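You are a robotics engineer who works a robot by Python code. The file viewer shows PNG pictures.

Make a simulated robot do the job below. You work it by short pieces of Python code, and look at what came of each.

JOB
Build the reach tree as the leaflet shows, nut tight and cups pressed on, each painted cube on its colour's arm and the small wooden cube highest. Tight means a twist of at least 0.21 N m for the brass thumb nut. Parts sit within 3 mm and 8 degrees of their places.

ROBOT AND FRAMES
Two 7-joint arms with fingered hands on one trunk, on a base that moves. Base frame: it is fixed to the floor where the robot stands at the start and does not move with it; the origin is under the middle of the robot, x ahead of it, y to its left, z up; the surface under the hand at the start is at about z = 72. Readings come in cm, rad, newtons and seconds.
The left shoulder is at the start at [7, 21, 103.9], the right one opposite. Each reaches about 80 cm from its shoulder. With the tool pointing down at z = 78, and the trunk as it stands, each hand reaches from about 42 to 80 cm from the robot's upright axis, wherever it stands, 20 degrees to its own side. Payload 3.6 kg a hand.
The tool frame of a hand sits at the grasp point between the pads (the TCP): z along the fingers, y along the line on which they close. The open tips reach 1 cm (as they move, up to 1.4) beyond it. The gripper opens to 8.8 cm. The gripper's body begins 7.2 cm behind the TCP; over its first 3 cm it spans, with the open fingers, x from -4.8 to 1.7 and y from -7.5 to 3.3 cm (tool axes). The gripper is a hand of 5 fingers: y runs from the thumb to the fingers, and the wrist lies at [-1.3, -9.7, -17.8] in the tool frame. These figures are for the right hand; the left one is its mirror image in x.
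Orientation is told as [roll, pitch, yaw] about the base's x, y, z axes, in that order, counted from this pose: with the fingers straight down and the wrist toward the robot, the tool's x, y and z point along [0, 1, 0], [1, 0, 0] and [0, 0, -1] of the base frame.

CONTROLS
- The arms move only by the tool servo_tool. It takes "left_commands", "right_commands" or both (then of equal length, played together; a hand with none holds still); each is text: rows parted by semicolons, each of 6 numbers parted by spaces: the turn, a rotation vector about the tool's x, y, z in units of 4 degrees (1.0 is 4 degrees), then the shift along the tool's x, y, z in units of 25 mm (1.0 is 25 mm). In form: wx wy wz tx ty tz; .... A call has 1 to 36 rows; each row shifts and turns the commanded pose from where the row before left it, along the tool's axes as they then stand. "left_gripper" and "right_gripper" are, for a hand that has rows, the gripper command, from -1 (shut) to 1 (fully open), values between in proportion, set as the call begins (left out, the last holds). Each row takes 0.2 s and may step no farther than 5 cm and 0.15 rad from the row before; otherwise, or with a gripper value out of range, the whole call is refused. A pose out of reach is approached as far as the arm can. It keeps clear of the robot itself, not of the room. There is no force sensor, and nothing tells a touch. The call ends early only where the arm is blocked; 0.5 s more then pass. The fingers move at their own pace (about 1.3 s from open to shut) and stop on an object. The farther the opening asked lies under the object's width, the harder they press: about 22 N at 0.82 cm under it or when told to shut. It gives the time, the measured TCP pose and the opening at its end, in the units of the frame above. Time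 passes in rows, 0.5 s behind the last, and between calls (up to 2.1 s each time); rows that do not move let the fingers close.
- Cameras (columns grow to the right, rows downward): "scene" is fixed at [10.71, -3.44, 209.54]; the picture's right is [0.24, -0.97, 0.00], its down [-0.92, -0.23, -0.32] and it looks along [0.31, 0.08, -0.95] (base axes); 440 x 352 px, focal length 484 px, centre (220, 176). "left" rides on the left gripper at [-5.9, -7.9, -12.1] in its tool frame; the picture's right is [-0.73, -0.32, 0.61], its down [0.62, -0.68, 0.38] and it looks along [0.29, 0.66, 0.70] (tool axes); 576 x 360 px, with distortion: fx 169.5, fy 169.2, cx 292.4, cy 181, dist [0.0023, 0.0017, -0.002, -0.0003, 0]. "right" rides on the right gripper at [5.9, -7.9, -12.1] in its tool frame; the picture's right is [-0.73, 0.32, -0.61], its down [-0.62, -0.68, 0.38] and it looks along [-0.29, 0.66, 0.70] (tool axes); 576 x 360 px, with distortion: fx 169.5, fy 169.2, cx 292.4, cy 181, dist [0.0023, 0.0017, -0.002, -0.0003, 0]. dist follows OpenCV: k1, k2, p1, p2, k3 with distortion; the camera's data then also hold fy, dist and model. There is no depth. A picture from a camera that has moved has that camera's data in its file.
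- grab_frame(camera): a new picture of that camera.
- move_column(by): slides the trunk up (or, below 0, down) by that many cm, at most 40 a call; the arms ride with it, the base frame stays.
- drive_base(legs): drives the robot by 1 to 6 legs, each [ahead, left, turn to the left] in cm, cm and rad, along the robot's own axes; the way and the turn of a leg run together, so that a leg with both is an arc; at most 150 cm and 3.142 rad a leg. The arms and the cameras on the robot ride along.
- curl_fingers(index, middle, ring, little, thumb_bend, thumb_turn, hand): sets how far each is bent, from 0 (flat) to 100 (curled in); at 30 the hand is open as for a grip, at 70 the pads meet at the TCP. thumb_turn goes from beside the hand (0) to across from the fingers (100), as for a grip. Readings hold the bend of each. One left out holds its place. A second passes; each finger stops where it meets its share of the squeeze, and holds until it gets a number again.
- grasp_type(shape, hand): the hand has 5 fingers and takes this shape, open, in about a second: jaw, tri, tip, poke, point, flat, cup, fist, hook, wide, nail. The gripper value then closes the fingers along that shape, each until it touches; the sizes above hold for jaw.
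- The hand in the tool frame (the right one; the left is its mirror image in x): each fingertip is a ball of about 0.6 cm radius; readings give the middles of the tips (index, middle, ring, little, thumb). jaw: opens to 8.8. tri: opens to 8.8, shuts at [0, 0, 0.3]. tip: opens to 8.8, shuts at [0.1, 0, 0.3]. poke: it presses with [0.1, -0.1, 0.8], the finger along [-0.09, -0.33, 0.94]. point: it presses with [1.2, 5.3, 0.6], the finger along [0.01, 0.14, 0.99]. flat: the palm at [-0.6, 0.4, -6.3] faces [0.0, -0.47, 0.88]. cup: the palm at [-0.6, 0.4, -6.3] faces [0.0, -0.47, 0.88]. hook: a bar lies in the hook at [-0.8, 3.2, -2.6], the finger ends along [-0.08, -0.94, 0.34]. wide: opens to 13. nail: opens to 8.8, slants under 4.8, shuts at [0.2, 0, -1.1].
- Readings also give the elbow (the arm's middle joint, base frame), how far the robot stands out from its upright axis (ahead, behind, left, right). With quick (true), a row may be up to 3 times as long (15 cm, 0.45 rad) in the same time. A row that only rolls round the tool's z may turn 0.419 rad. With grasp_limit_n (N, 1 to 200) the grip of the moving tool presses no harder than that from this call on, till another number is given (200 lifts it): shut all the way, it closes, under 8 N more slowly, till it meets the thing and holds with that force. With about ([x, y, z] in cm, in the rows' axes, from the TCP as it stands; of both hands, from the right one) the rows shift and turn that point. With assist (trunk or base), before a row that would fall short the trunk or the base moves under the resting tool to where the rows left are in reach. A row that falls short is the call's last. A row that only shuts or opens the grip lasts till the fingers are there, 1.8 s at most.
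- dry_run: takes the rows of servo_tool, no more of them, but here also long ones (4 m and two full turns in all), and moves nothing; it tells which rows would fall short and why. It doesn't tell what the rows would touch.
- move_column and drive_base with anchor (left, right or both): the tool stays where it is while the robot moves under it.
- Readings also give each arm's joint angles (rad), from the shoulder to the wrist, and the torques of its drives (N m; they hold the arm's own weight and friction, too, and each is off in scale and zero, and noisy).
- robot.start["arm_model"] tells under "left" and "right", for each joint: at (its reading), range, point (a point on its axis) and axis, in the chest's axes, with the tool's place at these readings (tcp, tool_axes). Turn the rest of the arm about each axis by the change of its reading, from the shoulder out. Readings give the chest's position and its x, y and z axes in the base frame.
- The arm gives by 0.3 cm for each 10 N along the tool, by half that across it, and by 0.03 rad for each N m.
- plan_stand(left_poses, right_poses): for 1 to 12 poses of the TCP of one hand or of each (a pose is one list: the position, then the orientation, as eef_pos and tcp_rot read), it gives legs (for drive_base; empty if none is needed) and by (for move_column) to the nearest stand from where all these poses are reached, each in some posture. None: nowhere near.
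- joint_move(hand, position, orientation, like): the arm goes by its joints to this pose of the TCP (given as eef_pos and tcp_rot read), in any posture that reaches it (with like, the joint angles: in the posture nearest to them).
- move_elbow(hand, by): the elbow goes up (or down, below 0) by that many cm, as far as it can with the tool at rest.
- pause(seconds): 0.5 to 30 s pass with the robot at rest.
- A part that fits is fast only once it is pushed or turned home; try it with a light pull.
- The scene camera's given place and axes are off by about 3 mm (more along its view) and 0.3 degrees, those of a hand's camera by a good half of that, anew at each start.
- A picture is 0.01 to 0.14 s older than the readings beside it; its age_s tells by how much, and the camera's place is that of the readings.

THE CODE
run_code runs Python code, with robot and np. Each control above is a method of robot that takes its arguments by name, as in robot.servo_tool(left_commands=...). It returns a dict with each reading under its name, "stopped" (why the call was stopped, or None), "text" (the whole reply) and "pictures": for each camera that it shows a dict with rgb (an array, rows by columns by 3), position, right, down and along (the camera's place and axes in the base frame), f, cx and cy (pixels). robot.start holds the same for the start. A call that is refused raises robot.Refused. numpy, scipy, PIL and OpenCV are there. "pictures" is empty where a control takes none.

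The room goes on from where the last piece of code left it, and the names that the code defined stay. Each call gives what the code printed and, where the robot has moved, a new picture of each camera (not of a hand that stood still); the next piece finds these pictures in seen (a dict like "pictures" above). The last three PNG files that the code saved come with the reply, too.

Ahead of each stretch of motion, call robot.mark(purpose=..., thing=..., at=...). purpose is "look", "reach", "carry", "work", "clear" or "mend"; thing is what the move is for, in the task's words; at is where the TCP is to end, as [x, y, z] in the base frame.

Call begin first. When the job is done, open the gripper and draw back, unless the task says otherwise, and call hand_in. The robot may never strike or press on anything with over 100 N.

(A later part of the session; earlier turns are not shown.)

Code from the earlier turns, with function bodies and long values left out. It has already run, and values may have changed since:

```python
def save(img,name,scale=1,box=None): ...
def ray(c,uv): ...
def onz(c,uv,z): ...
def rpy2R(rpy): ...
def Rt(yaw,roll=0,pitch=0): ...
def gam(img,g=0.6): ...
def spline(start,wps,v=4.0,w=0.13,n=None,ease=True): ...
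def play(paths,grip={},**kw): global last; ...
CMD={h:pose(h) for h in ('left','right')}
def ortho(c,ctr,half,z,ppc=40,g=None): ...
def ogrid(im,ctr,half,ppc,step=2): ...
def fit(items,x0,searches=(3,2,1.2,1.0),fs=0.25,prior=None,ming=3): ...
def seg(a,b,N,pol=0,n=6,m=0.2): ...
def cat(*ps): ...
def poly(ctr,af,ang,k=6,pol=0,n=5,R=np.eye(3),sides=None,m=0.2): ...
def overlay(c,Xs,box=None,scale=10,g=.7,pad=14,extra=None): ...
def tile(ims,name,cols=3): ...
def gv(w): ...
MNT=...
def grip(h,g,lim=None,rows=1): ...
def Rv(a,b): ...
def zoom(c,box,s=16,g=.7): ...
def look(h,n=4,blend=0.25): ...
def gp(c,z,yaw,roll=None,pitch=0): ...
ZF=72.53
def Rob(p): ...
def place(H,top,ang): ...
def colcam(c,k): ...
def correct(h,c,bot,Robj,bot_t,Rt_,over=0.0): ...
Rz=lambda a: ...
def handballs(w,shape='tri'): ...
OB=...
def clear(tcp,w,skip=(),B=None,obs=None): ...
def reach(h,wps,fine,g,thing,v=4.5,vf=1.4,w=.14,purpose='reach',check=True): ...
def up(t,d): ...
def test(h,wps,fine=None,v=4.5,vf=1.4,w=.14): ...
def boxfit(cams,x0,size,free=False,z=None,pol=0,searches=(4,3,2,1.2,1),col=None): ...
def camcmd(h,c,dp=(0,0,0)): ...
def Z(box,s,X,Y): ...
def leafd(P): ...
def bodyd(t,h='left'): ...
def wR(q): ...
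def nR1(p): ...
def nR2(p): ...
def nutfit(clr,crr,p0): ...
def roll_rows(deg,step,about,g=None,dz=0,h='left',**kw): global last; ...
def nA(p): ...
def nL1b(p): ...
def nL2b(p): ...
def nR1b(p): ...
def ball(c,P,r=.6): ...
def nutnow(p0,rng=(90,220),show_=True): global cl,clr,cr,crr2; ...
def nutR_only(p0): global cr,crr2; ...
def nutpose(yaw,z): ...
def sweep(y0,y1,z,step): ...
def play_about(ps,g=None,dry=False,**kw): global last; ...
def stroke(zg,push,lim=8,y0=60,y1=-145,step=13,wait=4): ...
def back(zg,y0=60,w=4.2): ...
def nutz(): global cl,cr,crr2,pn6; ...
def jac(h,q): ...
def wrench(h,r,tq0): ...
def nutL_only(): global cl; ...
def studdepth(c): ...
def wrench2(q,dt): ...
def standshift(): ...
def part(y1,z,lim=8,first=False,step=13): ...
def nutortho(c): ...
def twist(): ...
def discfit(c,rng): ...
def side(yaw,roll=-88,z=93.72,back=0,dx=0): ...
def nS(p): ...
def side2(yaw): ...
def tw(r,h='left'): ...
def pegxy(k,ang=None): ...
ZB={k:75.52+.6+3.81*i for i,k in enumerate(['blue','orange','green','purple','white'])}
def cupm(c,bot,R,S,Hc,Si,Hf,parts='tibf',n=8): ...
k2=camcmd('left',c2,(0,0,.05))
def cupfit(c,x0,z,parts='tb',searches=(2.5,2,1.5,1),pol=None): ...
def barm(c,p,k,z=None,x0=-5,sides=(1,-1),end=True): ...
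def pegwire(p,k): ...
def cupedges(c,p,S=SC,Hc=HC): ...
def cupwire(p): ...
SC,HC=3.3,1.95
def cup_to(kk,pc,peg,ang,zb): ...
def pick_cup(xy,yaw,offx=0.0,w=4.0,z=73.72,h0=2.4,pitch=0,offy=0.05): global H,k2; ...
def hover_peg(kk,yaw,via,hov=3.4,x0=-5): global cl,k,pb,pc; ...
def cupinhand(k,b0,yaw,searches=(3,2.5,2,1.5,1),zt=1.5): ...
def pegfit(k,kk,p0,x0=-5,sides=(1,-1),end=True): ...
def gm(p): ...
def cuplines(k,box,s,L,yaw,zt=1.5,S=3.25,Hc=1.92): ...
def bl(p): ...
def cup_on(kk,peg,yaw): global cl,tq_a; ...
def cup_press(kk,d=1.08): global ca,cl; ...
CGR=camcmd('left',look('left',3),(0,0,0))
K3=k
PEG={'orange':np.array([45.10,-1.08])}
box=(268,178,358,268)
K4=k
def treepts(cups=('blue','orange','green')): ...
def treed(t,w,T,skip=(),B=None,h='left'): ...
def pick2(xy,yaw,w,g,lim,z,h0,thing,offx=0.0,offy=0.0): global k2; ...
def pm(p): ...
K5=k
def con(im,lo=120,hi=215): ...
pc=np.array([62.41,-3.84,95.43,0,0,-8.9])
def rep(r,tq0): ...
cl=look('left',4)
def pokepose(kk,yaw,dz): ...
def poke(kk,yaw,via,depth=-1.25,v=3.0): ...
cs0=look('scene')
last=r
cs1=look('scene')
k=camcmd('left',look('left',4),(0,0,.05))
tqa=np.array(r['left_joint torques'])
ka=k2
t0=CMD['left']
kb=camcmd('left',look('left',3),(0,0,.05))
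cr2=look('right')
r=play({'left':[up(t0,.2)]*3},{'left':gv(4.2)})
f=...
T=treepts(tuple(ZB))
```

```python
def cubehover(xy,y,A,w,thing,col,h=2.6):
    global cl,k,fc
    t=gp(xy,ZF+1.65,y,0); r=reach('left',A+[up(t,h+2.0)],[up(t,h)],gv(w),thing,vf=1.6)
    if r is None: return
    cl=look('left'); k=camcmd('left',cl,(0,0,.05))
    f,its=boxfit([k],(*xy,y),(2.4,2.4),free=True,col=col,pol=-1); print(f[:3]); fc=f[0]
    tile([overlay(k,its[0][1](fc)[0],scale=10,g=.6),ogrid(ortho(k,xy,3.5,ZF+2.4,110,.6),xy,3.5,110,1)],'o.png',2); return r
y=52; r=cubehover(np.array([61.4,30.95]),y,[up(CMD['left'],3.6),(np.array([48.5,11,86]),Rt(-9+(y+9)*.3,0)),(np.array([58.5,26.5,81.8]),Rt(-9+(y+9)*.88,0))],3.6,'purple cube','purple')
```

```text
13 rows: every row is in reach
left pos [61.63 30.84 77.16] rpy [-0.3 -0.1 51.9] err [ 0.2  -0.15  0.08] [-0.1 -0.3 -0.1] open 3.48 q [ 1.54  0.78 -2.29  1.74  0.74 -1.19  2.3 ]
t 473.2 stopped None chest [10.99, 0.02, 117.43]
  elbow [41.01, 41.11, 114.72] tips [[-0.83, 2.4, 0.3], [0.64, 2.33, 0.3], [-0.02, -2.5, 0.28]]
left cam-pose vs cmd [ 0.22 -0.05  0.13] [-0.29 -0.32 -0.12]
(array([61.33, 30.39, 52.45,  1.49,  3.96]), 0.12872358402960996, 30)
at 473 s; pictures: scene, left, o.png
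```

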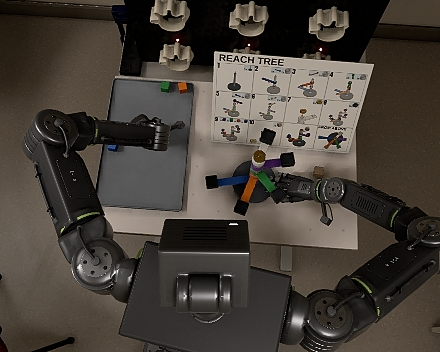

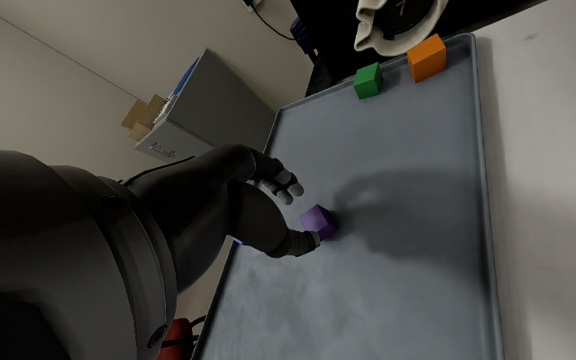

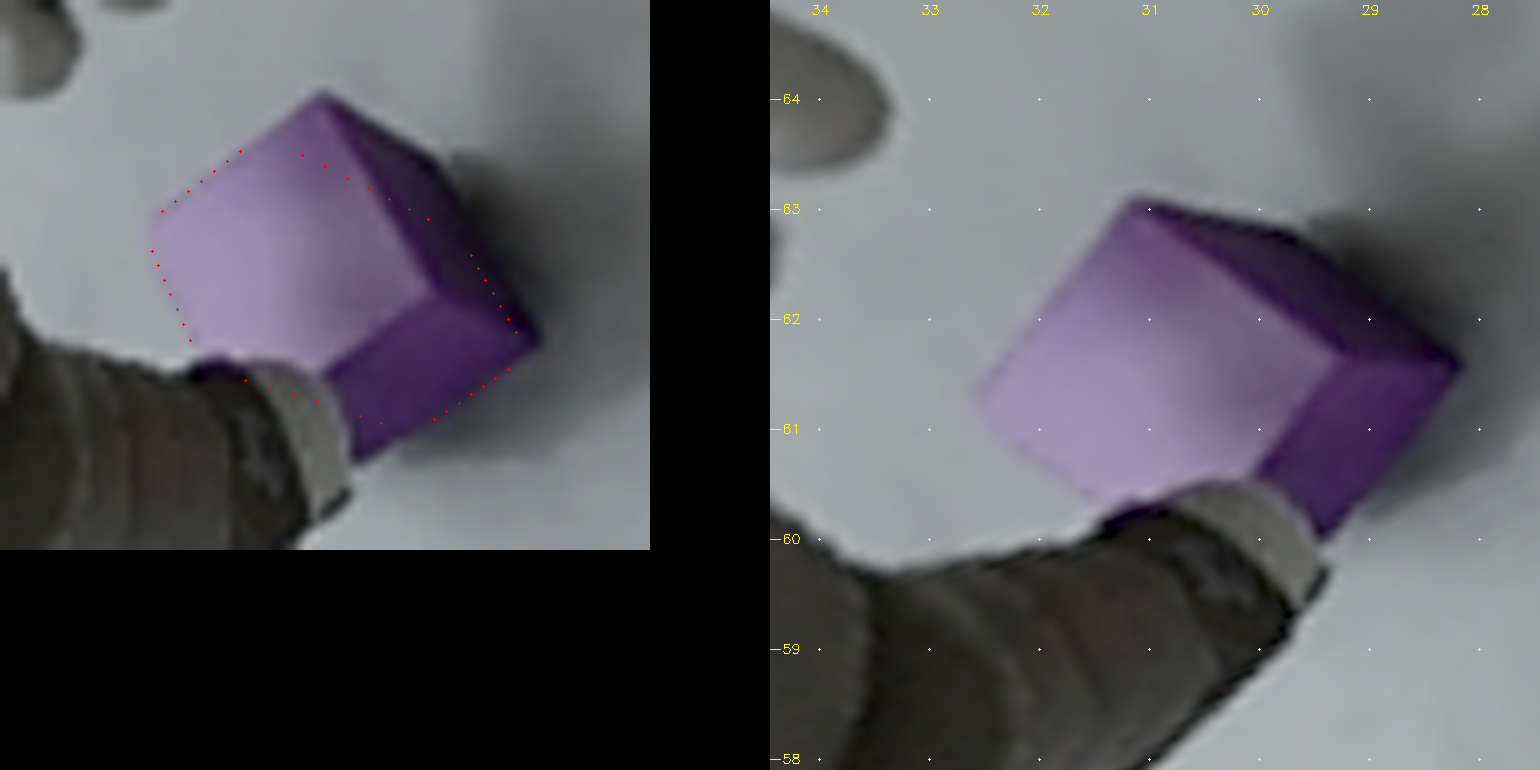

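```python
def cubeedges(c,p,S=2.4):
    R=Rob(p); b=np.array(p[:3]); T_=lambda x,y,z:b+R@np.array([x,y,z]); h=S/2; X,Y=R[:,0],R[:,1]; m=h-.25
    return cat(seg(T_(h,-m,S),T_(h,m,S),X,-1,12,0),seg(T_(-m,-h,0),T_(m,-h,0),-Y,-1,12,0),seg(T_(h,-h,.3),T_(h,-h,S-.3),(X-Y)/1.414,-1,9,0),
               seg(T_(-h,-m,0),T_(-h,-.1,0),-X,-1,6,0),seg(T_(-.2,h,S),T_(m,h,S),Y,-1,6,0))
def cubewire(p,S=2.4):
    R=Rob(p); b=np.array(p[:3]); return np.vstack([poly(b+R[:,2]*z,S,0,k=4,R=R,m=0,n=7)[0] for z in (0,S)])
def cubeinhand(k,col,yaw,zt,S=2.4,b0=None):
    Rk=k['tcp'][1]; z=k['tcp'][0][2]-zt; b0=k['tcp'][0] if b0 is None else b0
    f=fit([(colcam(k,col) if col else k,lambda p:cubeedges(k,p,S))],[b0[0],b0[1],z,0,0,yaw],(3,2.5,2,1.5,1),fs=.4,ming=1.0,prior=lambda p:np.r_[(p[2]-z)/.02,p[3:5]*.1]); print('cube',f[:3],'in tool',Rk.T@(f[0][:3]-k['tcp'][0])); return f[0]
r=pick2(np.array([61.45,30.91]),52,None,1.85,7,ZF+1.62,2.63,'purple cube',offy=.03)
zt=k2['tcp'][0][2]-ZF; pa=cubeinhand(k2,'purple',52,zt); save(overlay(k2,cubewire(pa),scale=12,g=.5,box=(275,182,345,252)),'o.png')
```

```text
left pos [61.6  30.85 74.49] rpy [-0.3 -0.1 51.9] err [ 0.17 -0.04  0.04] [-0.1 -0.3 -0.1] open 3.48 q [ 1.44  0.77 -2.24  1.67  0.69 -1.18  2.3 ]
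t 474.6 stopped None chest [10.96, 0.04, 117.11]
   [[-0.83, 2.4, 0.3], [0.64, 2.33, 0.3], [-0.02, -2.5, 0.28]]
left pos [61.59 30.85 74.5 ] rpy [-0.3 -0.1 51.9] err [ 0.16 -0.04  0.05] [-0.1 -0.3 -0.1] open 2.22 q [ 1.44  0.77 -2.24  1.67  0.69 -1.18  2.3 ]
t 476.3 stopped None chest [10.95, 0.05, 117.11]
  tips [[-0.67, 1.55, 0.28], [0.85, 1.57, 0.34], [2.14, -0.62, -5.3], [2.98, -0.64, -5.69], [-0.01, -1.78, 0.24]]
[61.0, 61.0, 100.0, 100.0, 60.0, 100.0]
left cam-pose vs cmd [ 0.25  0.07 -0.08] [-0.25 -0.29 -0.14]
cube (array([61.41, 31.12, 72.53,  0.47,  0.67, 54.88]), 0.13659317561934964, 41) in tool [0.17 0.17 1.97]
at 476 s; pictures: scene, left, o.png
```

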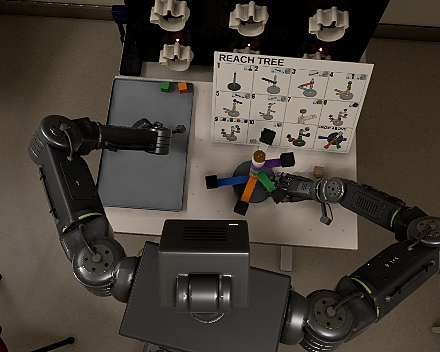

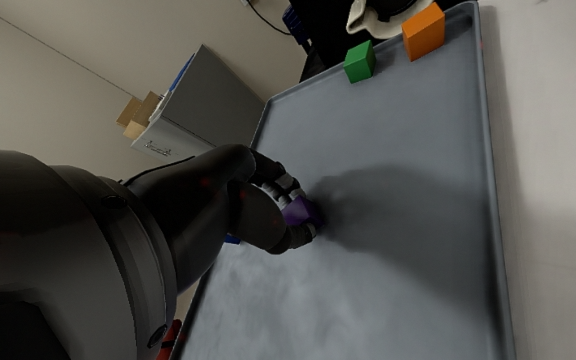

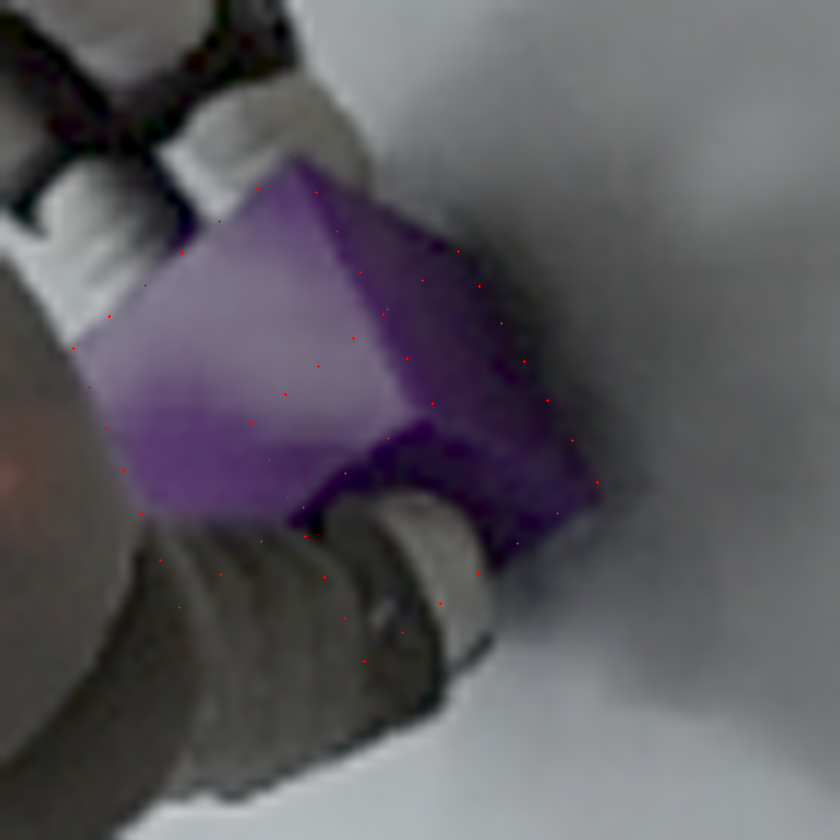

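```python
Rk=k2['tcp'][1]; H=(np.array([0.06,0.05,1.97]),Rk.T@Rz(52.5))
CUBB=np.array([(x,y,1.6,.35) for x in (-.95,0,.95) for y in (-.95,0,.95)])
def cubecarry(kk,yaw,via,hov=2.4,v=3.4,col=None):
    global cl,k,pc,pcup
    W=[up(CMD['left'],3.5)]+[place(H,p,a) for p,a in via]+[place(H,(*PEG[kk],ZB[kk]+HC+hov),yaw)]
    ps=spline(CMD['left'],W,v,.14); B=np.vstack([handballs(2.3),CUBB]); d=[treed(p,3,T,B=B)[:2] for p in ps]; print(d[-9:],min(min(bodyd(p).values()) for p in ps))
    if min(a for a,b in d)<1.0: return None
    r=reach('left',W,None,None,'%s cube'%kk,v=v,purpose='carry')
    if r is None: return
    cl=look('left'); k=camcmd('left',cl,(0,0,.05)); pc=cubeinhand(k,kk,yaw,H[0][2]); pcup=np.r_[PEG[kk],ZB[kk],0,0,yaw]
    bx=(275,182,365,272); tile([overlay(k,cubewire(pc),scale=10,g=.5,box=bx),overlay(k,cupwire(pcup),scale=10,g=.45,box=bx)],'o.png',2); return r
r=cubecarry('purple',23.2,[((61,25,84),45),((60,13,93.5),35),((59.2,2,96.6),27),((59,-6.5,96.6),23.2),((59,-9.7,95),23.2)])
```

```text
[(10.4, 0), (7.75, 0), (5.04, 0), (3.11, 0), (2.3, 0), (2.39, 0), (3.25, 15), (3.29, 15), (2.44, 14)] 13.1
18 rows: every row is in reach
left pos [ 59.14 -10.11  94.06] rpy [-0.2 -0.3 22.6] err [ 0.15 -0.18  0.19] [ 0.1 -0.3  0. ] open 1.99 q [ 1.87 -0.15 -2.03  1.57  1.3  -1.4   2.17]
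t 480.5 stopped None chest [11.11, -0.25, 117.09]
  elbow [46.78, 13.71, 124.6] tips [[-0.67, 1.55, 0.28], [0.85, 1.57, 0.34], [0.09, -1.65, 0.32]]
left cam-pose vs cmd [ 0.24 -0.05  0.1 ] [-0.08 -0.32 -0.09]
cube (array([58.99, -9.77, 91.95, -0.97,  3.04, 21.04]), 0.2000032348587811, 44) in tool [0.16 0.05 1.97]
at 480 s; pictures: scene, left, o.png
```

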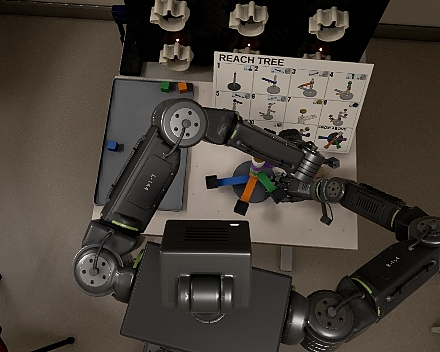

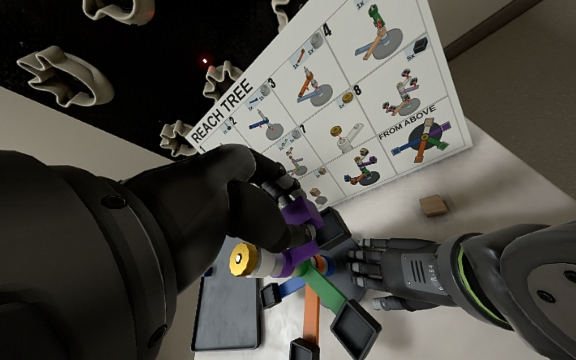

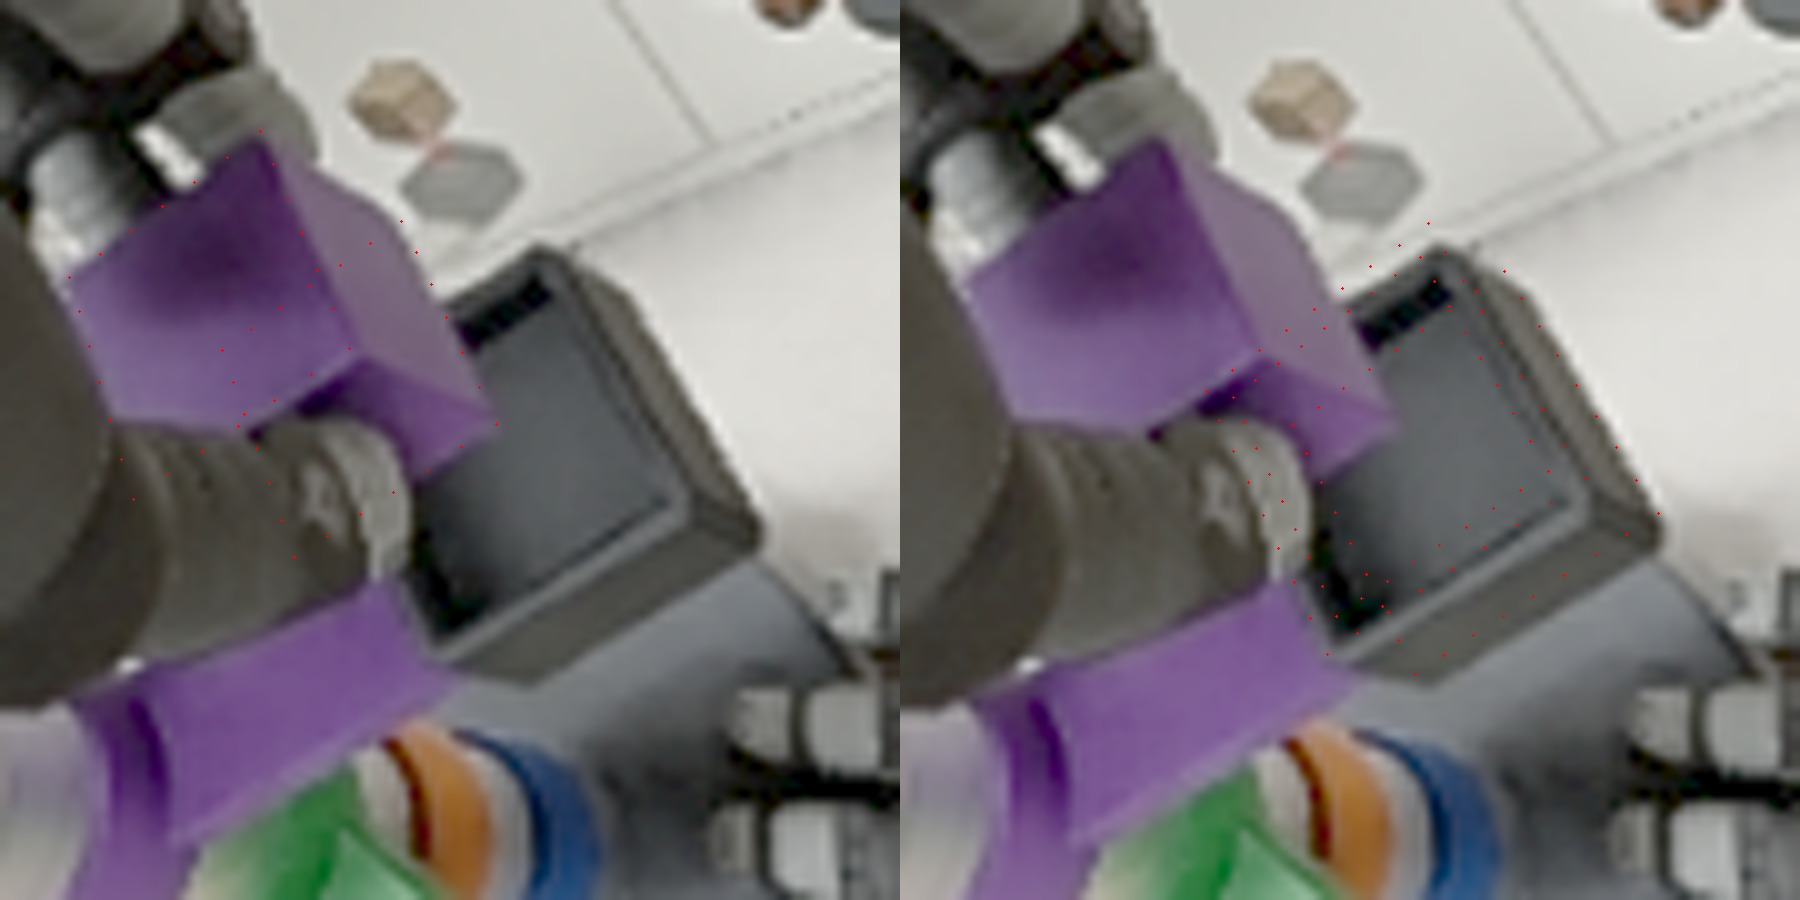

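```python
bx=(275,182,365,272)
def cupseen(c,p,z,S=3.25):
    R=Rz(p[2]); b=np.r_[p[:2],z]; T_=lambda x,y,zz:b+R@np.array([x,y,zz]); h=S/2; X,Y=R[:,0],R[:,1]; hi=2.75/2
    return cat(seg(T_(h,-1.35,HC),T_(h,-.3,HC),X,0,6,0),seg(T_(-1.3,-h,0),T_(1.3,-h,0),-Y,0,12,0),seg(T_(-h,-1.3,0),T_(-h,1.3,0),-X,0,12,0),
               seg(T_(-hi,-1.1,HC),T_(-hi,1.1,HC),-X,1,10,0),seg(T_(-1.1,-hi,HC),T_(1.1,-hi,HC),-Y,1,8,0),seg(T_(hi,-1.1,HC),T_(hi,-.4,HC),X,1,4,0))
f=fit([(k,lambda p:cupseen(k,p,ZB['purple']))],[58.75,-9.95,23],(2,1.5,1),fs=.4,ming=1.0); print(f[:3])
cs_=[onz(k,Z(bx,10,*u),ZB['purple']+HC) for u in ((535,272),(674,502),(438,642))]; print(cs_,(cs_[0]+cs_[2])/2)
pcl=cuplines(k,bx,10,{'ft':[(70,285),(255,138)],'sb':[(405,235),(497,412)],'nb':[(492,435),(420,478)],'st':[(275,150),(362,350)],'nt':[(345,362),(255,430)]},23,zt=1.97,S=2.4,Hc=2.4)
tile([overlay(k,cubewire(pcl),scale=10,g=.5,box=bx),overlay(k,cupseen(k,f[0],ZB['purple'])[0],scale=10,g=.45,box=bx)],'o.png',2)
```

```text
(array([ 58.76, -10.07,  21.32]), 0.19316133761951876, 45)
[array([ 60.62, -10.73,  89.5 ]), array([ 57.96, -11.88,  89.5 ]), array([56.96, -9.13, 89.5 ])] [58.79 -9.93 89.5 ]
cup [58.97 -9.79 91.95  0.6   2.27 22.16] in tool [0.15 0.03 1.97] tilt in tool [ 1.87  1.43 -0.01] res [-0.1  0.3 -0.2  0.1  0.3 -0.2  0.2 -0.1 -0.1  0.2  0.   0.1]
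at 480 s; pictures: o.png
```

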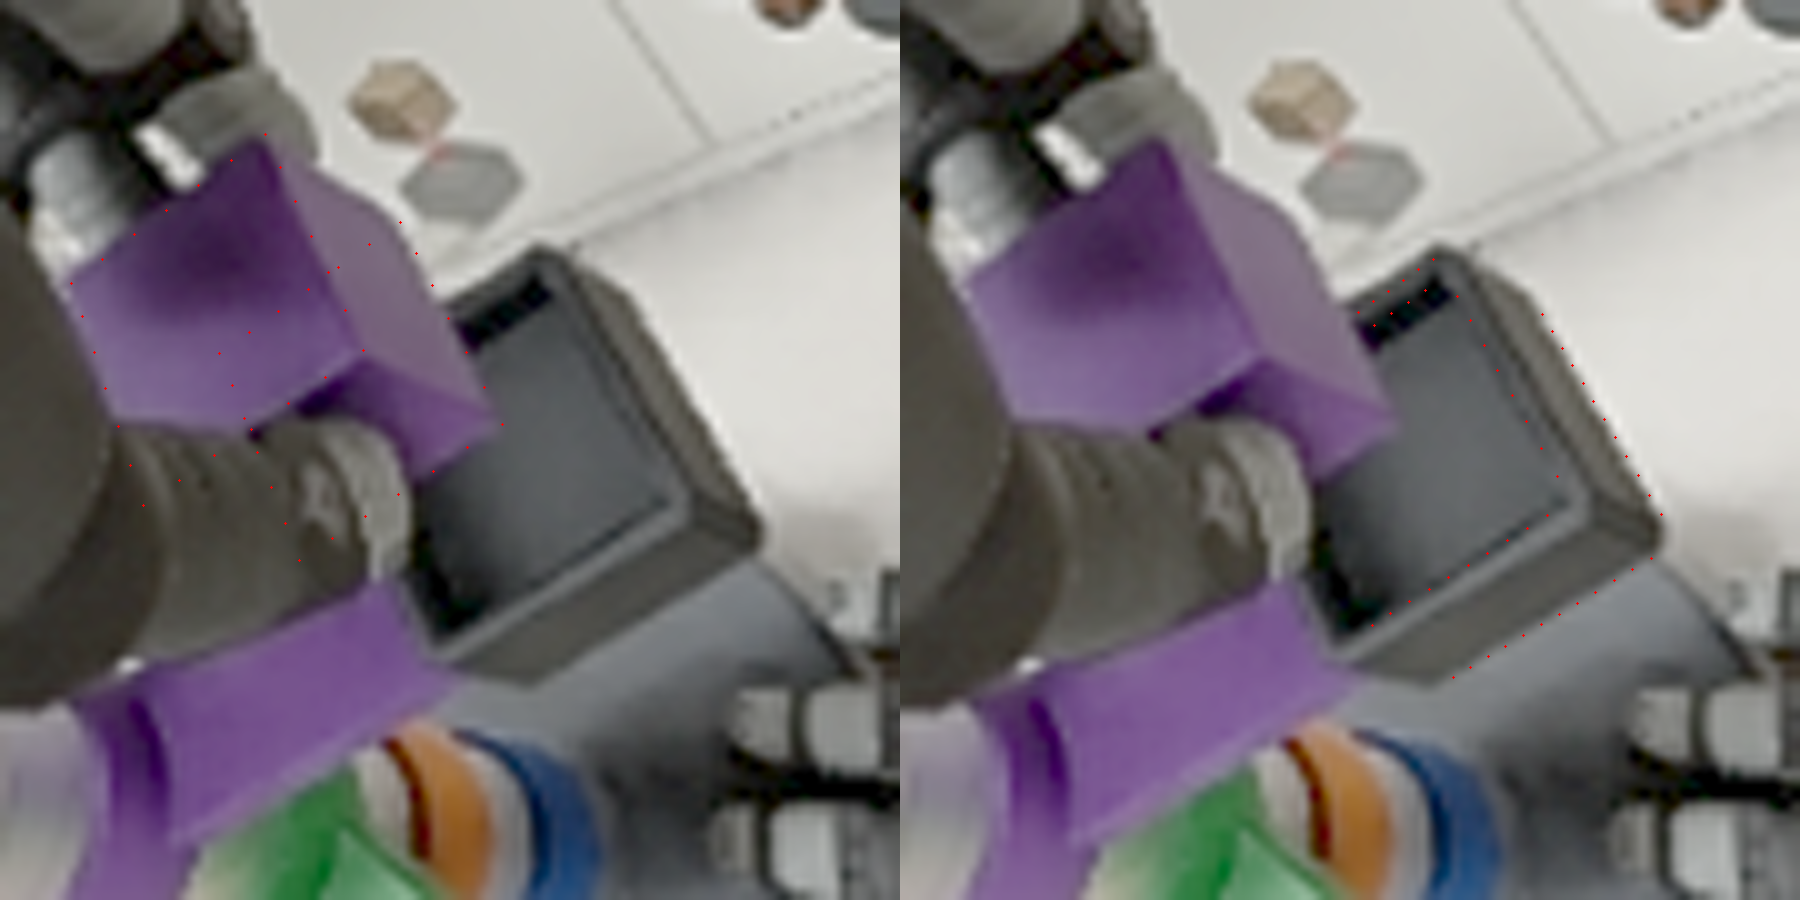

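```python
def cube_in(kk,pc,xy,yaw,zf=1.38,h='left',thing=None):
    global cl,k
    t1=correct(h,k,pc[:3],Rob(pc),np.r_[xy,ZB[kk]+HC+.7],Rv(*(np.array(pc[3:5])*.3))@Rz(yaw)); D=HC+.7-zf; e0=last[h+'_eef_pos'][2]-CMD[h][0][2]
    robot.mark(purpose='carry',thing=thing or '%s cube'%kk,at=[round(float(v),1) for v in up(t1,-D)[0]])
    r=play({h:spline(CMD[h],[t1],v=1.1,w=.06,ease=False)+[up(t1,-.45),up(t1,-.8),up(t1,-1.05),up(t1,-D)]})
    ez=r[h+'_eef_pos'][2]-CMD[h][0][2]; print('  ',[r[h+'_fingertips'][i] for i in (0,1,4)],r[h+'_joint torques'],'ez',round(ez,2),'was',round(e0,2))
    cl=look(h,3); k=camcmd(h,cl,(0,0,.05)); return r
pc=np.array([58.98,-9.78,91.95,0,2.4,21.7]); r=cube_in('purple',pc,(58.78,-9.99),21.8); save(zoom(k,box,10,.5),'o.png')
```

```text
left pos [ 58.93 -10.16  90.91] rpy [-1.  -1.8 22.6] err [ 0.19 -0.02  0.06] [-0.1 -0.3 -0.2] open 2.09 q [ 1.8  -0.18 -2.07  1.57  1.22 -1.4   2.24]
t 482.4 stopped None chest [11.09, -0.03, 116.9]
   [[-0.67, 1.55, 0.28], [0.76, 1.64, 0.19], [0.05, -1.81, 0.3]] [12.14, 2.49, 5.96, -1.75, -0.2, -0.21, -0.09] ez 0.06 was 0.19
left cam-pose vs cmd [0.24 0.01 0.25] [-0.12 -0.23 -0.27]
at 482 s; pictures: scene, left, o.png
```

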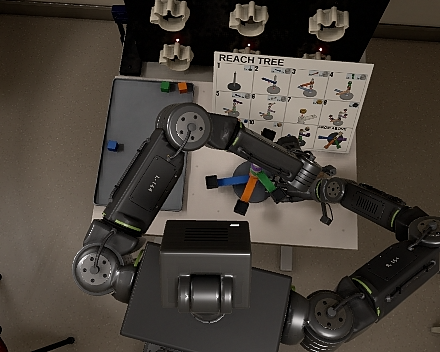

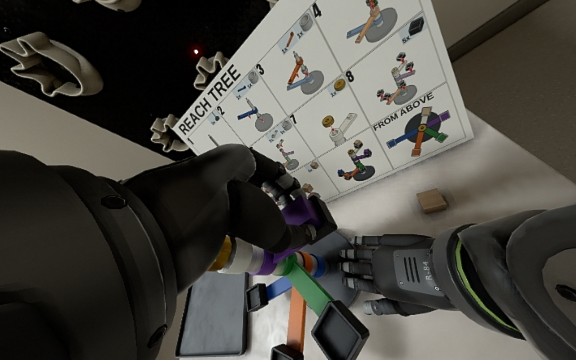

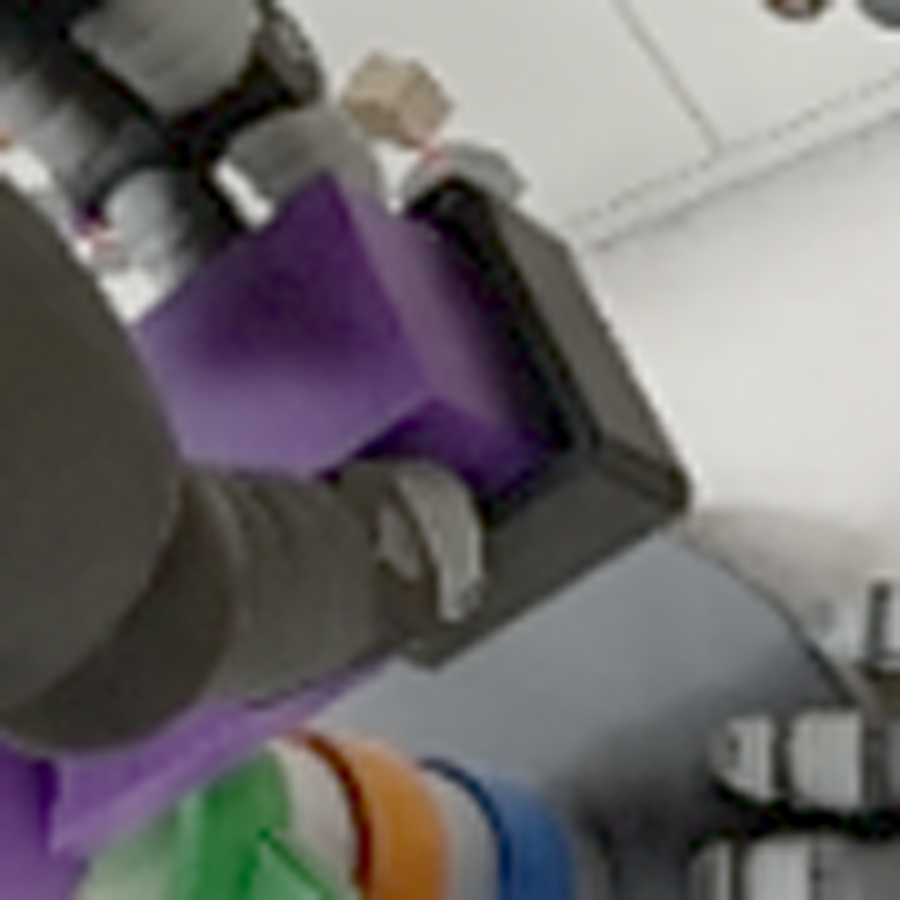

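```python
robot.mark(purpose='clear',thing='purple cube',at=[round(float(v),1) for v in CMD['left'][0]])
r=grip('left',gv(3.4)); KPC=camcmd('left',look('left',3),(0,0,.05)); save(zoom(KPC,box,10,.5),'o.png')
ctr=(79.5,28.5)
tile([ogrid(ortho(c,ctr,(4,6),z,75,.6),ctr,(4,6),75,1) for c in (k2,K4) for z in (73.75,74.93)],'o2.png',2)
for col,x0 in (('green',(79.55,31.37,5.5)),('orange',(80.53,25.97,27))):
    f,its=boxfit([k2,K4,K5],x0,(2.4,2.4),col=col,pol=-1); print(col,f[:3])
```

```text
left pos [ 58.93 -10.17  90.88] rpy [-1.  -1.8 22.6] err [ 0.19 -0.03  0.03] [-0.1 -0.3 -0.2] open 3.35 q [ 1.8  -0.18 -2.07  1.57  1.22 -1.4   2.24]
t 484.1 stopped None chest [11.09, -0.05, 116.9]
  tips [[-0.66, 2.32, 0.26], [0.84, 2.2, 0.37], [2.11, -0.56, -4.62], [3.09, -0.71, -5.14], [0.17, -2.35, 0.26]]
left cam-pose vs cmd [ 0.24 -0.    0.22] [-0.1  -0.23 -0.28]
green (array([79.49, 31.29,  5.98]), 0.31942939858293384, 124)
orange (array([80.48, 25.87, 24.74]), 0.3461261929701679, 110)
at 484 s; pictures: scene, left, o.png, o2.png
```

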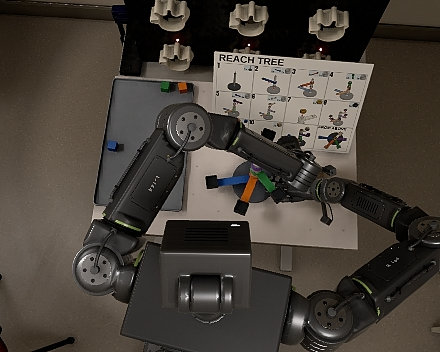

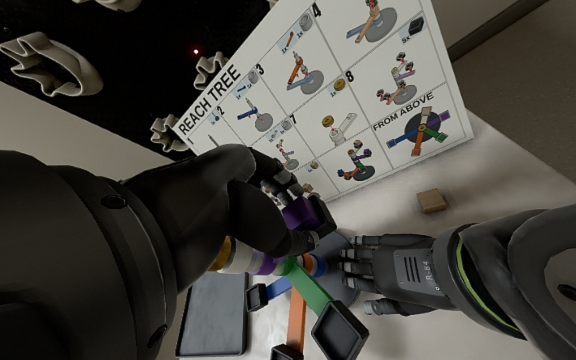

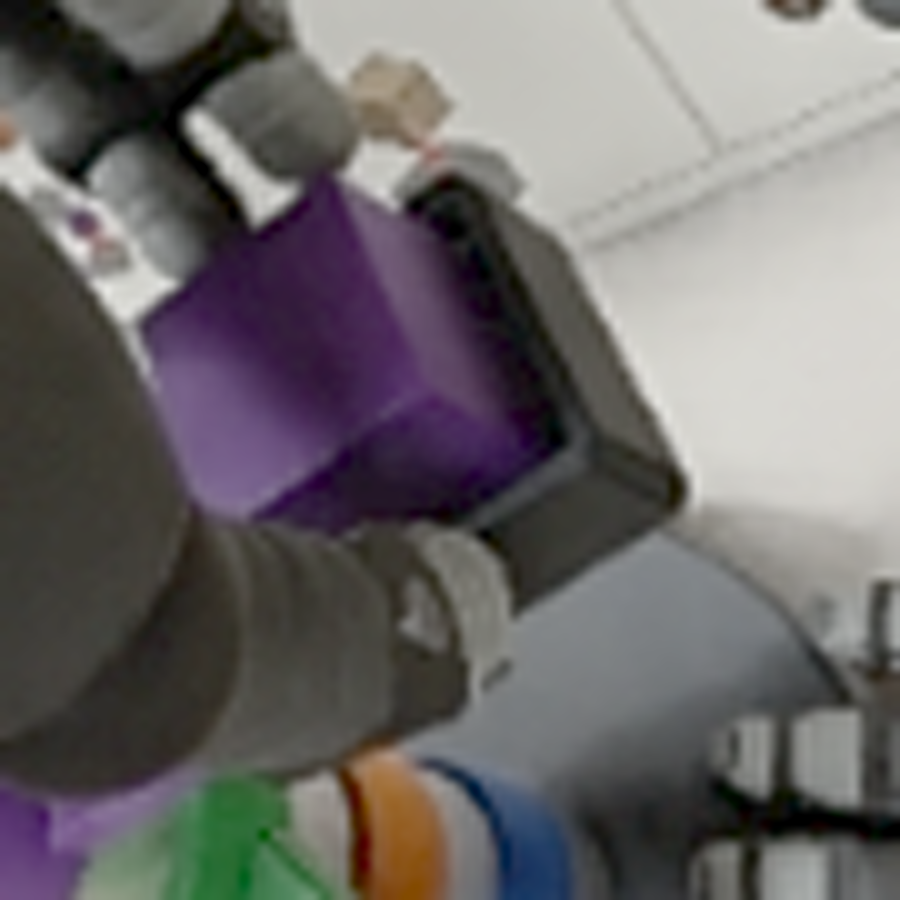

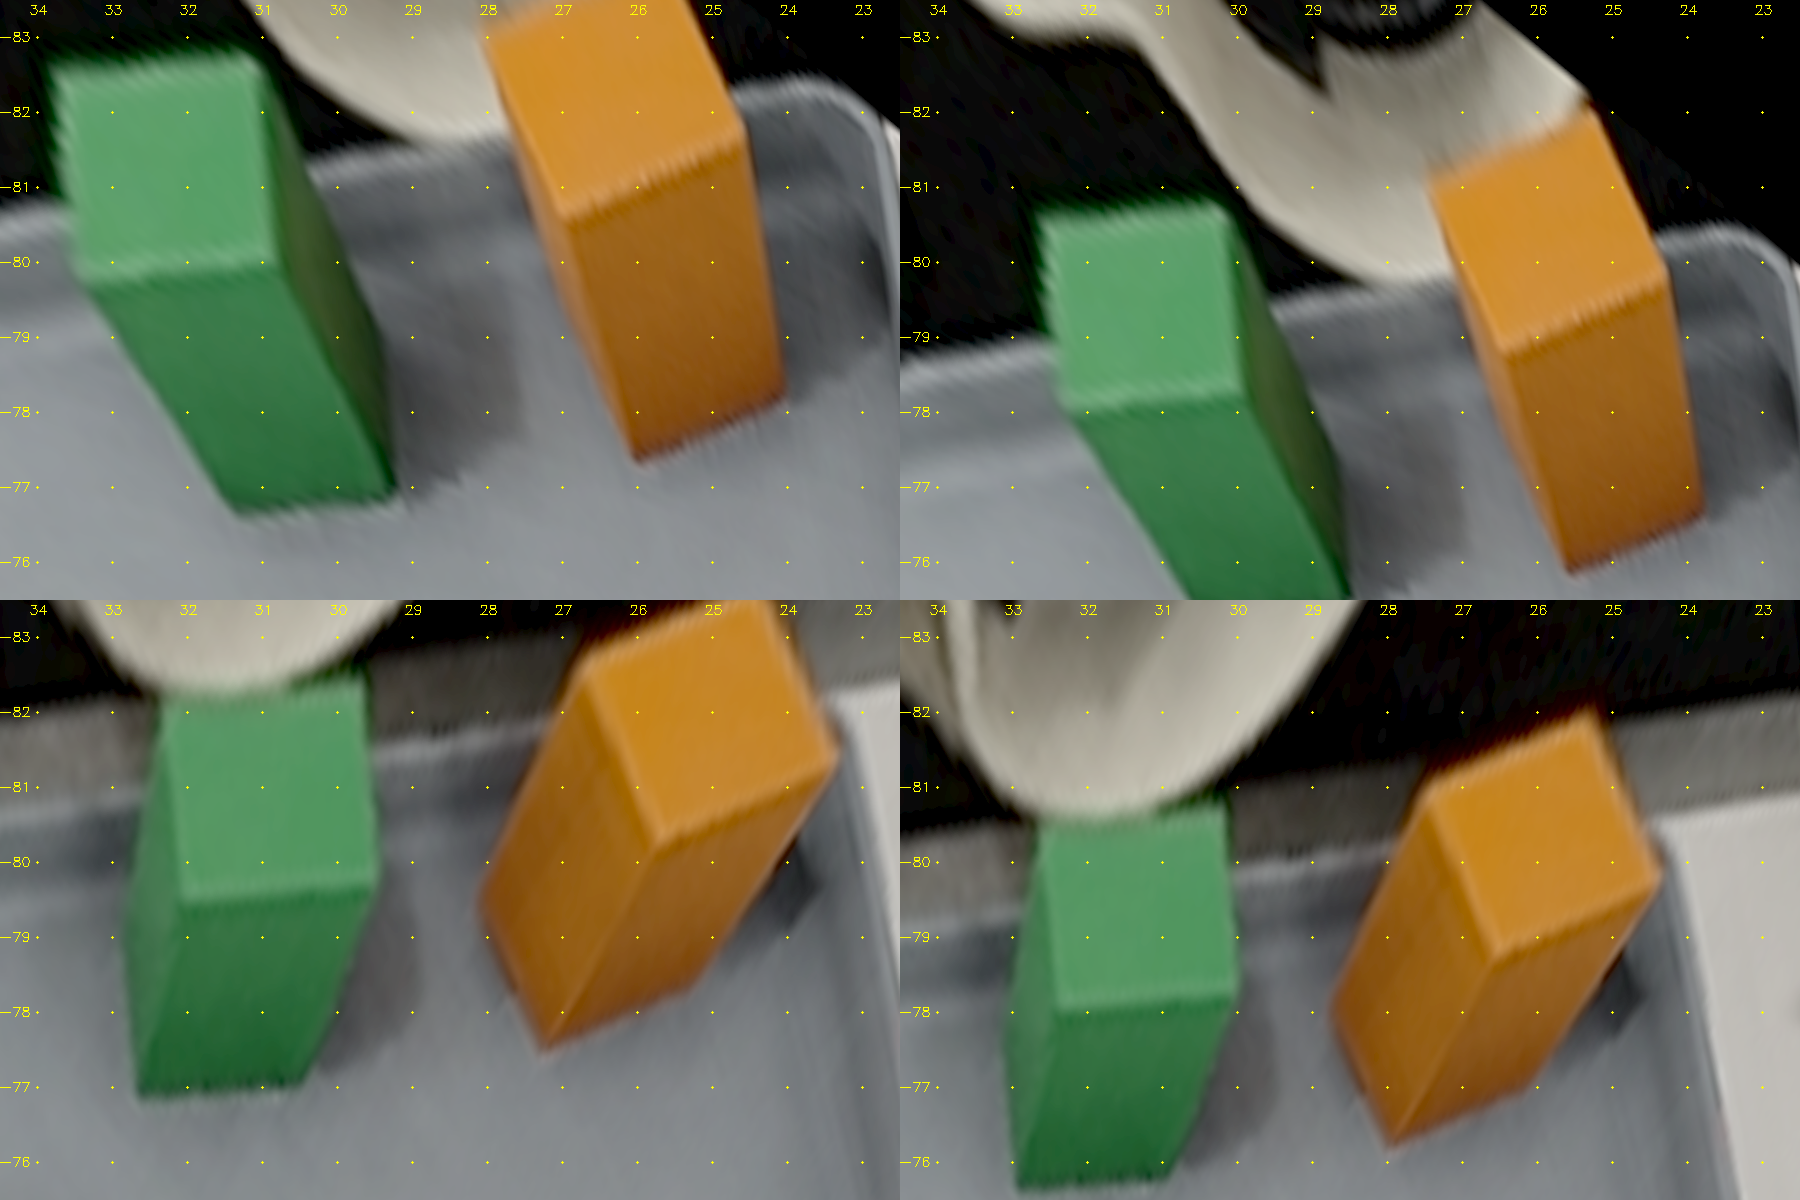

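```python
for nm,xy,ys in (('green',(79.49,31.29),(6,)),('orange',(80.48,25.87),(25,18,10,0))):
    for y in ys:
        t=gp(xy,74.35,y,0); print(nm,y,bodyd(t),bodyd(up(t,3))['cam'],bodyd(up(t,6))['cam'],bodyd(up(t,10))['cam'],(t[0]+t[1]@np.array([-5.9,-7.9,-12.1])))
def tri2(obs):
    A_=np.zeros((3,3));b=np.zeros(3)
    for c,u in obs:
        d=ray(c,np.array(u,float)); d/=np.linalg.norm(d); M=np.eye(3)-np.outer(d,d); A_+=M; b+=M@c['position']
    return np.linalg.solve(A_,b)
cs=look('scene'); tile([zoom(K4,(285,0,405,120),6,.6),zoom(K5,(330,0,470,120),6,.6),zoom(cs,(140,0,220,100),7,.6)],'o.png',3)
```

```text
green 6 {'cam': np.float64(10.3), 'wrist': np.float64(17.8), 'palm': np.float64(19.1), 'thumb': np.float64(17.6), 'knuck': np.float64(21.3)} 10.3 10.5 11.1 [72.3  24.6  86.75]
orange 25 {'cam': np.float64(3.7), 'wrist': np.float64(9.4), 'palm': np.float64(13.6), 'thumb': np.float64(12.0), 'knuck': np.float64(17.7)} 2.7 2.4 3.2 [75.86 17.21 86.75]
orange 18 {'cam': np.float64(3.8), 'wrist': np.float64(10.5), 'palm': np.float64(13.9), 'thumb': np.float64(12.3), 'knuck': np.float64(17.6)} 3.2 3.3 4.3 [74.84 17.83 86.75]
orange 10 {'cam': np.float64(4.4), 'wrist': np.float64(11.8), 'palm': np.float64(14.2), 'thumb': np.float64(12.7), 'knuck': np.float64(17.5)} 4.2 4.5 5.6 [73.77 18.7  86.75]
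orange 0 {'cam': np.float64(5.7), 'wrist': np.float64(13.3), 'palm': np.float64(14.6), 'thumb': np.float64(13.3), 'knuck': np.float64(17.2)} 5.7 6.2 7.2 [72.63 19.97 86.75]
at 484 s; pictures: none, as the robot has not moved
```

```python
tile([zoom(K4,(285,0,405,120),5,.6),zoom(K5,(330,0,470,120),4,.6),zoom(cs,(140,0,220,100),6,.6)],'o.png',3)
save(gam(CGR['rgb'],.6),'o2.png')
```

```text
at 484 s; pictures: o.png, o2.png
```

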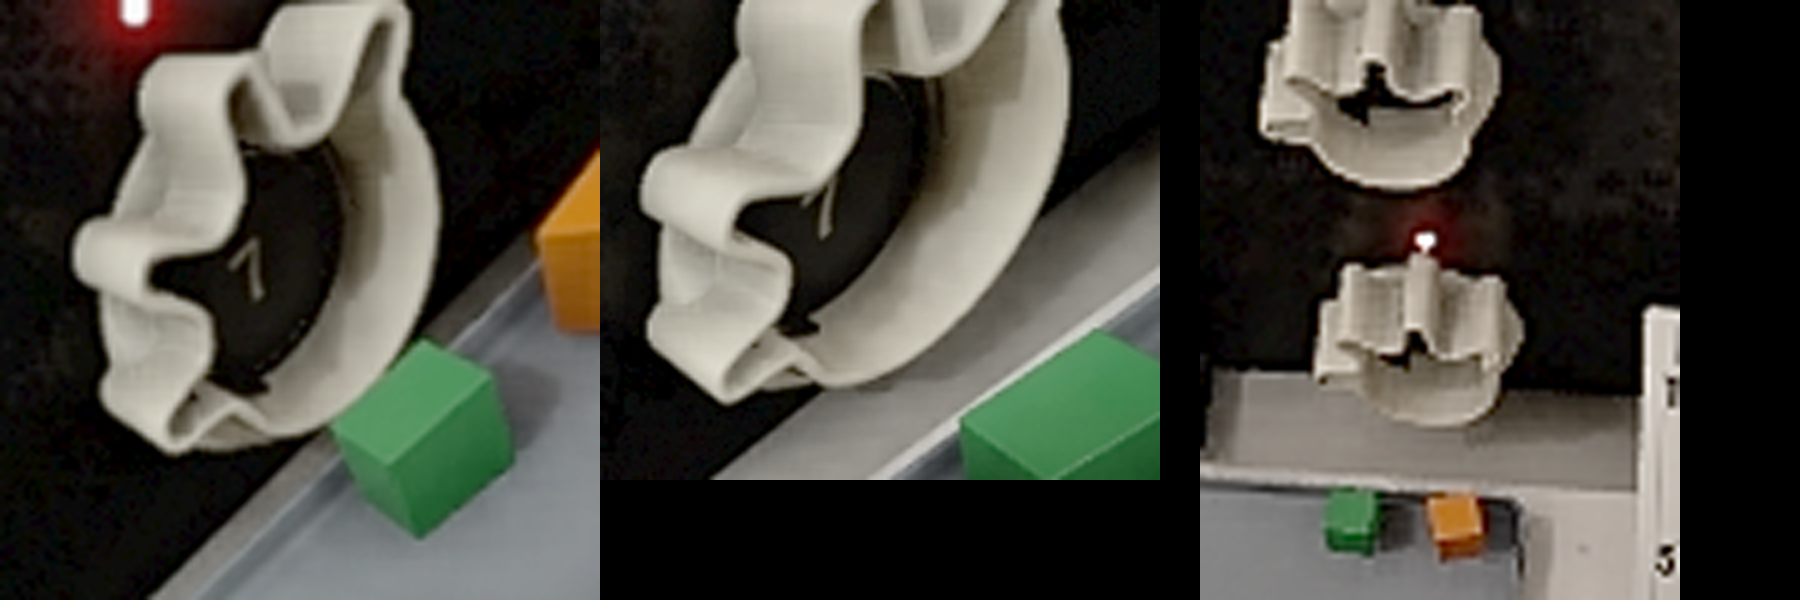

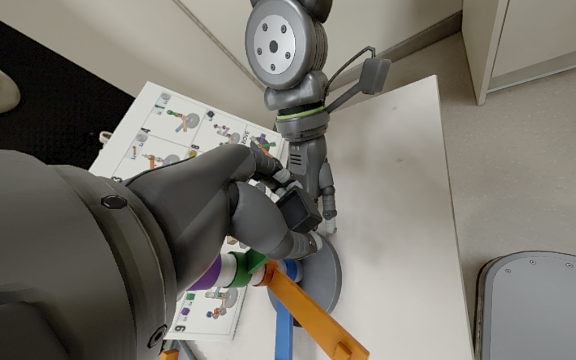

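```python
print(tri2([(K4,(305,54)),(K5,(345,51)),(cs,(175.8,55.8))]), tri2([(K4,(319.5,89)),(K5,(362,99.5)),(cs,(163.3,58))]))
def housing(t,h='left',S=2.1,D=2.3):
    p,A_=MNT[h]; o=[]
    for a in np.linspace(-S,S,5):
        for b in np.linspace(-S,S,5):
            if max(abs(a),abs(b))<S-.01: continue
            for d in (0,-D): o.append(p+a*A_[0]+b*A_[1]+d*A_[2])
    return t[0]+np.array(o)@t[1].T
tr=(np.array(last['right_eef_pos']),rpy2R(last['right_tcp_rot']))
save(overlay(CGR,housing(tr,'right'),scale=12,g=.6,box=(335,35,405,110)),'o.png')
print(tr[0])
```

```text
[91.16 33.21 76.21] [90.97 35.33 70.66]
[ 53.84 -15.16  71.99]
at 484 s; pictures: o.png
```

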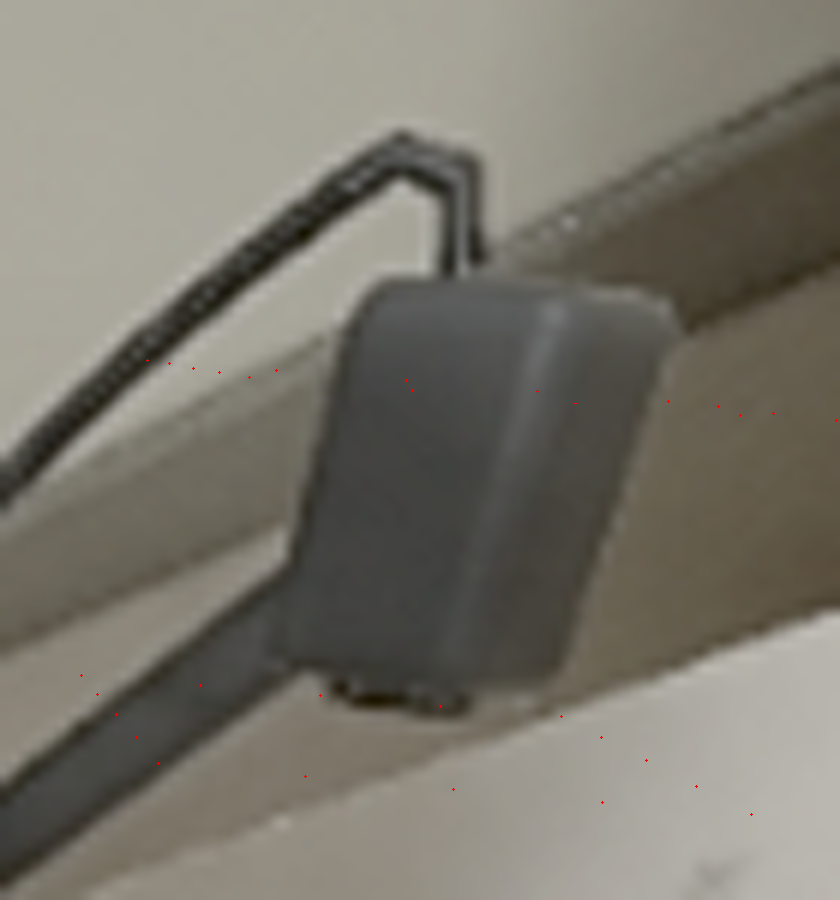

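```python
def leafc(t,h='left'):
    B=handballs(3.4).copy(); B=np.vstack([B,[(1.3,-9.7,-17.8,4.0),(1.5,-2,-9,3.3),(1.4,-6,-13,3.5)]])
    if h=='right': B[:,0]*=-1
    X=t[0]+B[:,:3]@t[1].T; return round(min(min(leafd(x) for x in housing(t,h,1.1,3.4)),min(leafd(x)-b for x,b in zip(X,B[:,3]))),1)
for y in (25,18,10): print(y,[leafc(up(gp((80.48,25.87),74.35,y,0),d)) for d in (0,2,4,6,9)])
gxy=np.array([79.49,31.29]); y=6
A=[up(CMD['left'],6.0),(np.array([59.3,-4,97.6]),Rt(20,0)),(np.array([61.5,7,97]),Rt(16,0)),(np.array([69.,22,90]),Rt(10,0)),(np.array([77.,29.5,82.5]),Rt(6.5,0))]
ps=test('left',A+[up(gp(gxy,ZF+1.65,y,0),4.6)],[gp(gxy,74.3,y,0)]); print([treed(p,3.4,T)[0] for p in ps[:8]],min(leafc(p) for p in ps))
if min(leafc(p) for p in ps)>3 and min(treed(p,3.4,T)[0] for p in ps[1:8])>1.2: r=cubehover(gxy,y,A,3.4,'green cube','green')
```

```text
25 [np.float64(0.2), np.float64(0.2), np.float64(1.2), np.float64(1.2), np.float64(1.4)]
18 [np.float64(0.5), np.float64(1.3), np.float64(1.9), np.float64(1.8), np.float64(2.5)]
10 [np.float64(2.2), np.float64(2.8), np.float64(2.7), np.float64(3.0), np.float64(3.9)]
19 every row is in reach
[2.55, 3.93, 2.78, 2.29, 4.25, 8.0, 11.33, 14.69] 5.8
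17 rows: every row is in reach
left pos [79.76 31.1  77.23] rpy [-0.2 -0.3  6.1] err [ 0.22 -0.2   0.15] [-0.2 -0.4  0.1] open 3.35 q [ 1.33  0.53 -2.02  0.78  1.37 -0.44  0.7 ]
t 489.0 stopped None chest [11.1, 0.01, 117.41]
  elbow [44.53, 34.22, 109.4] tips [[-0.66, 2.32, 0.26], [0.84, 2.2, 0.37], [0.17, -2.35, 0.26]]
left cam-pose vs cmd [ 0.41 -0.11  0.13] [-0.19 -0.47 -0.07]
(array([79.45, 31.23,  5.61,  2.3 ,  2.61]), 0.17105671389789595, 36)
at 489 s; pictures: scene, left, o.png
```

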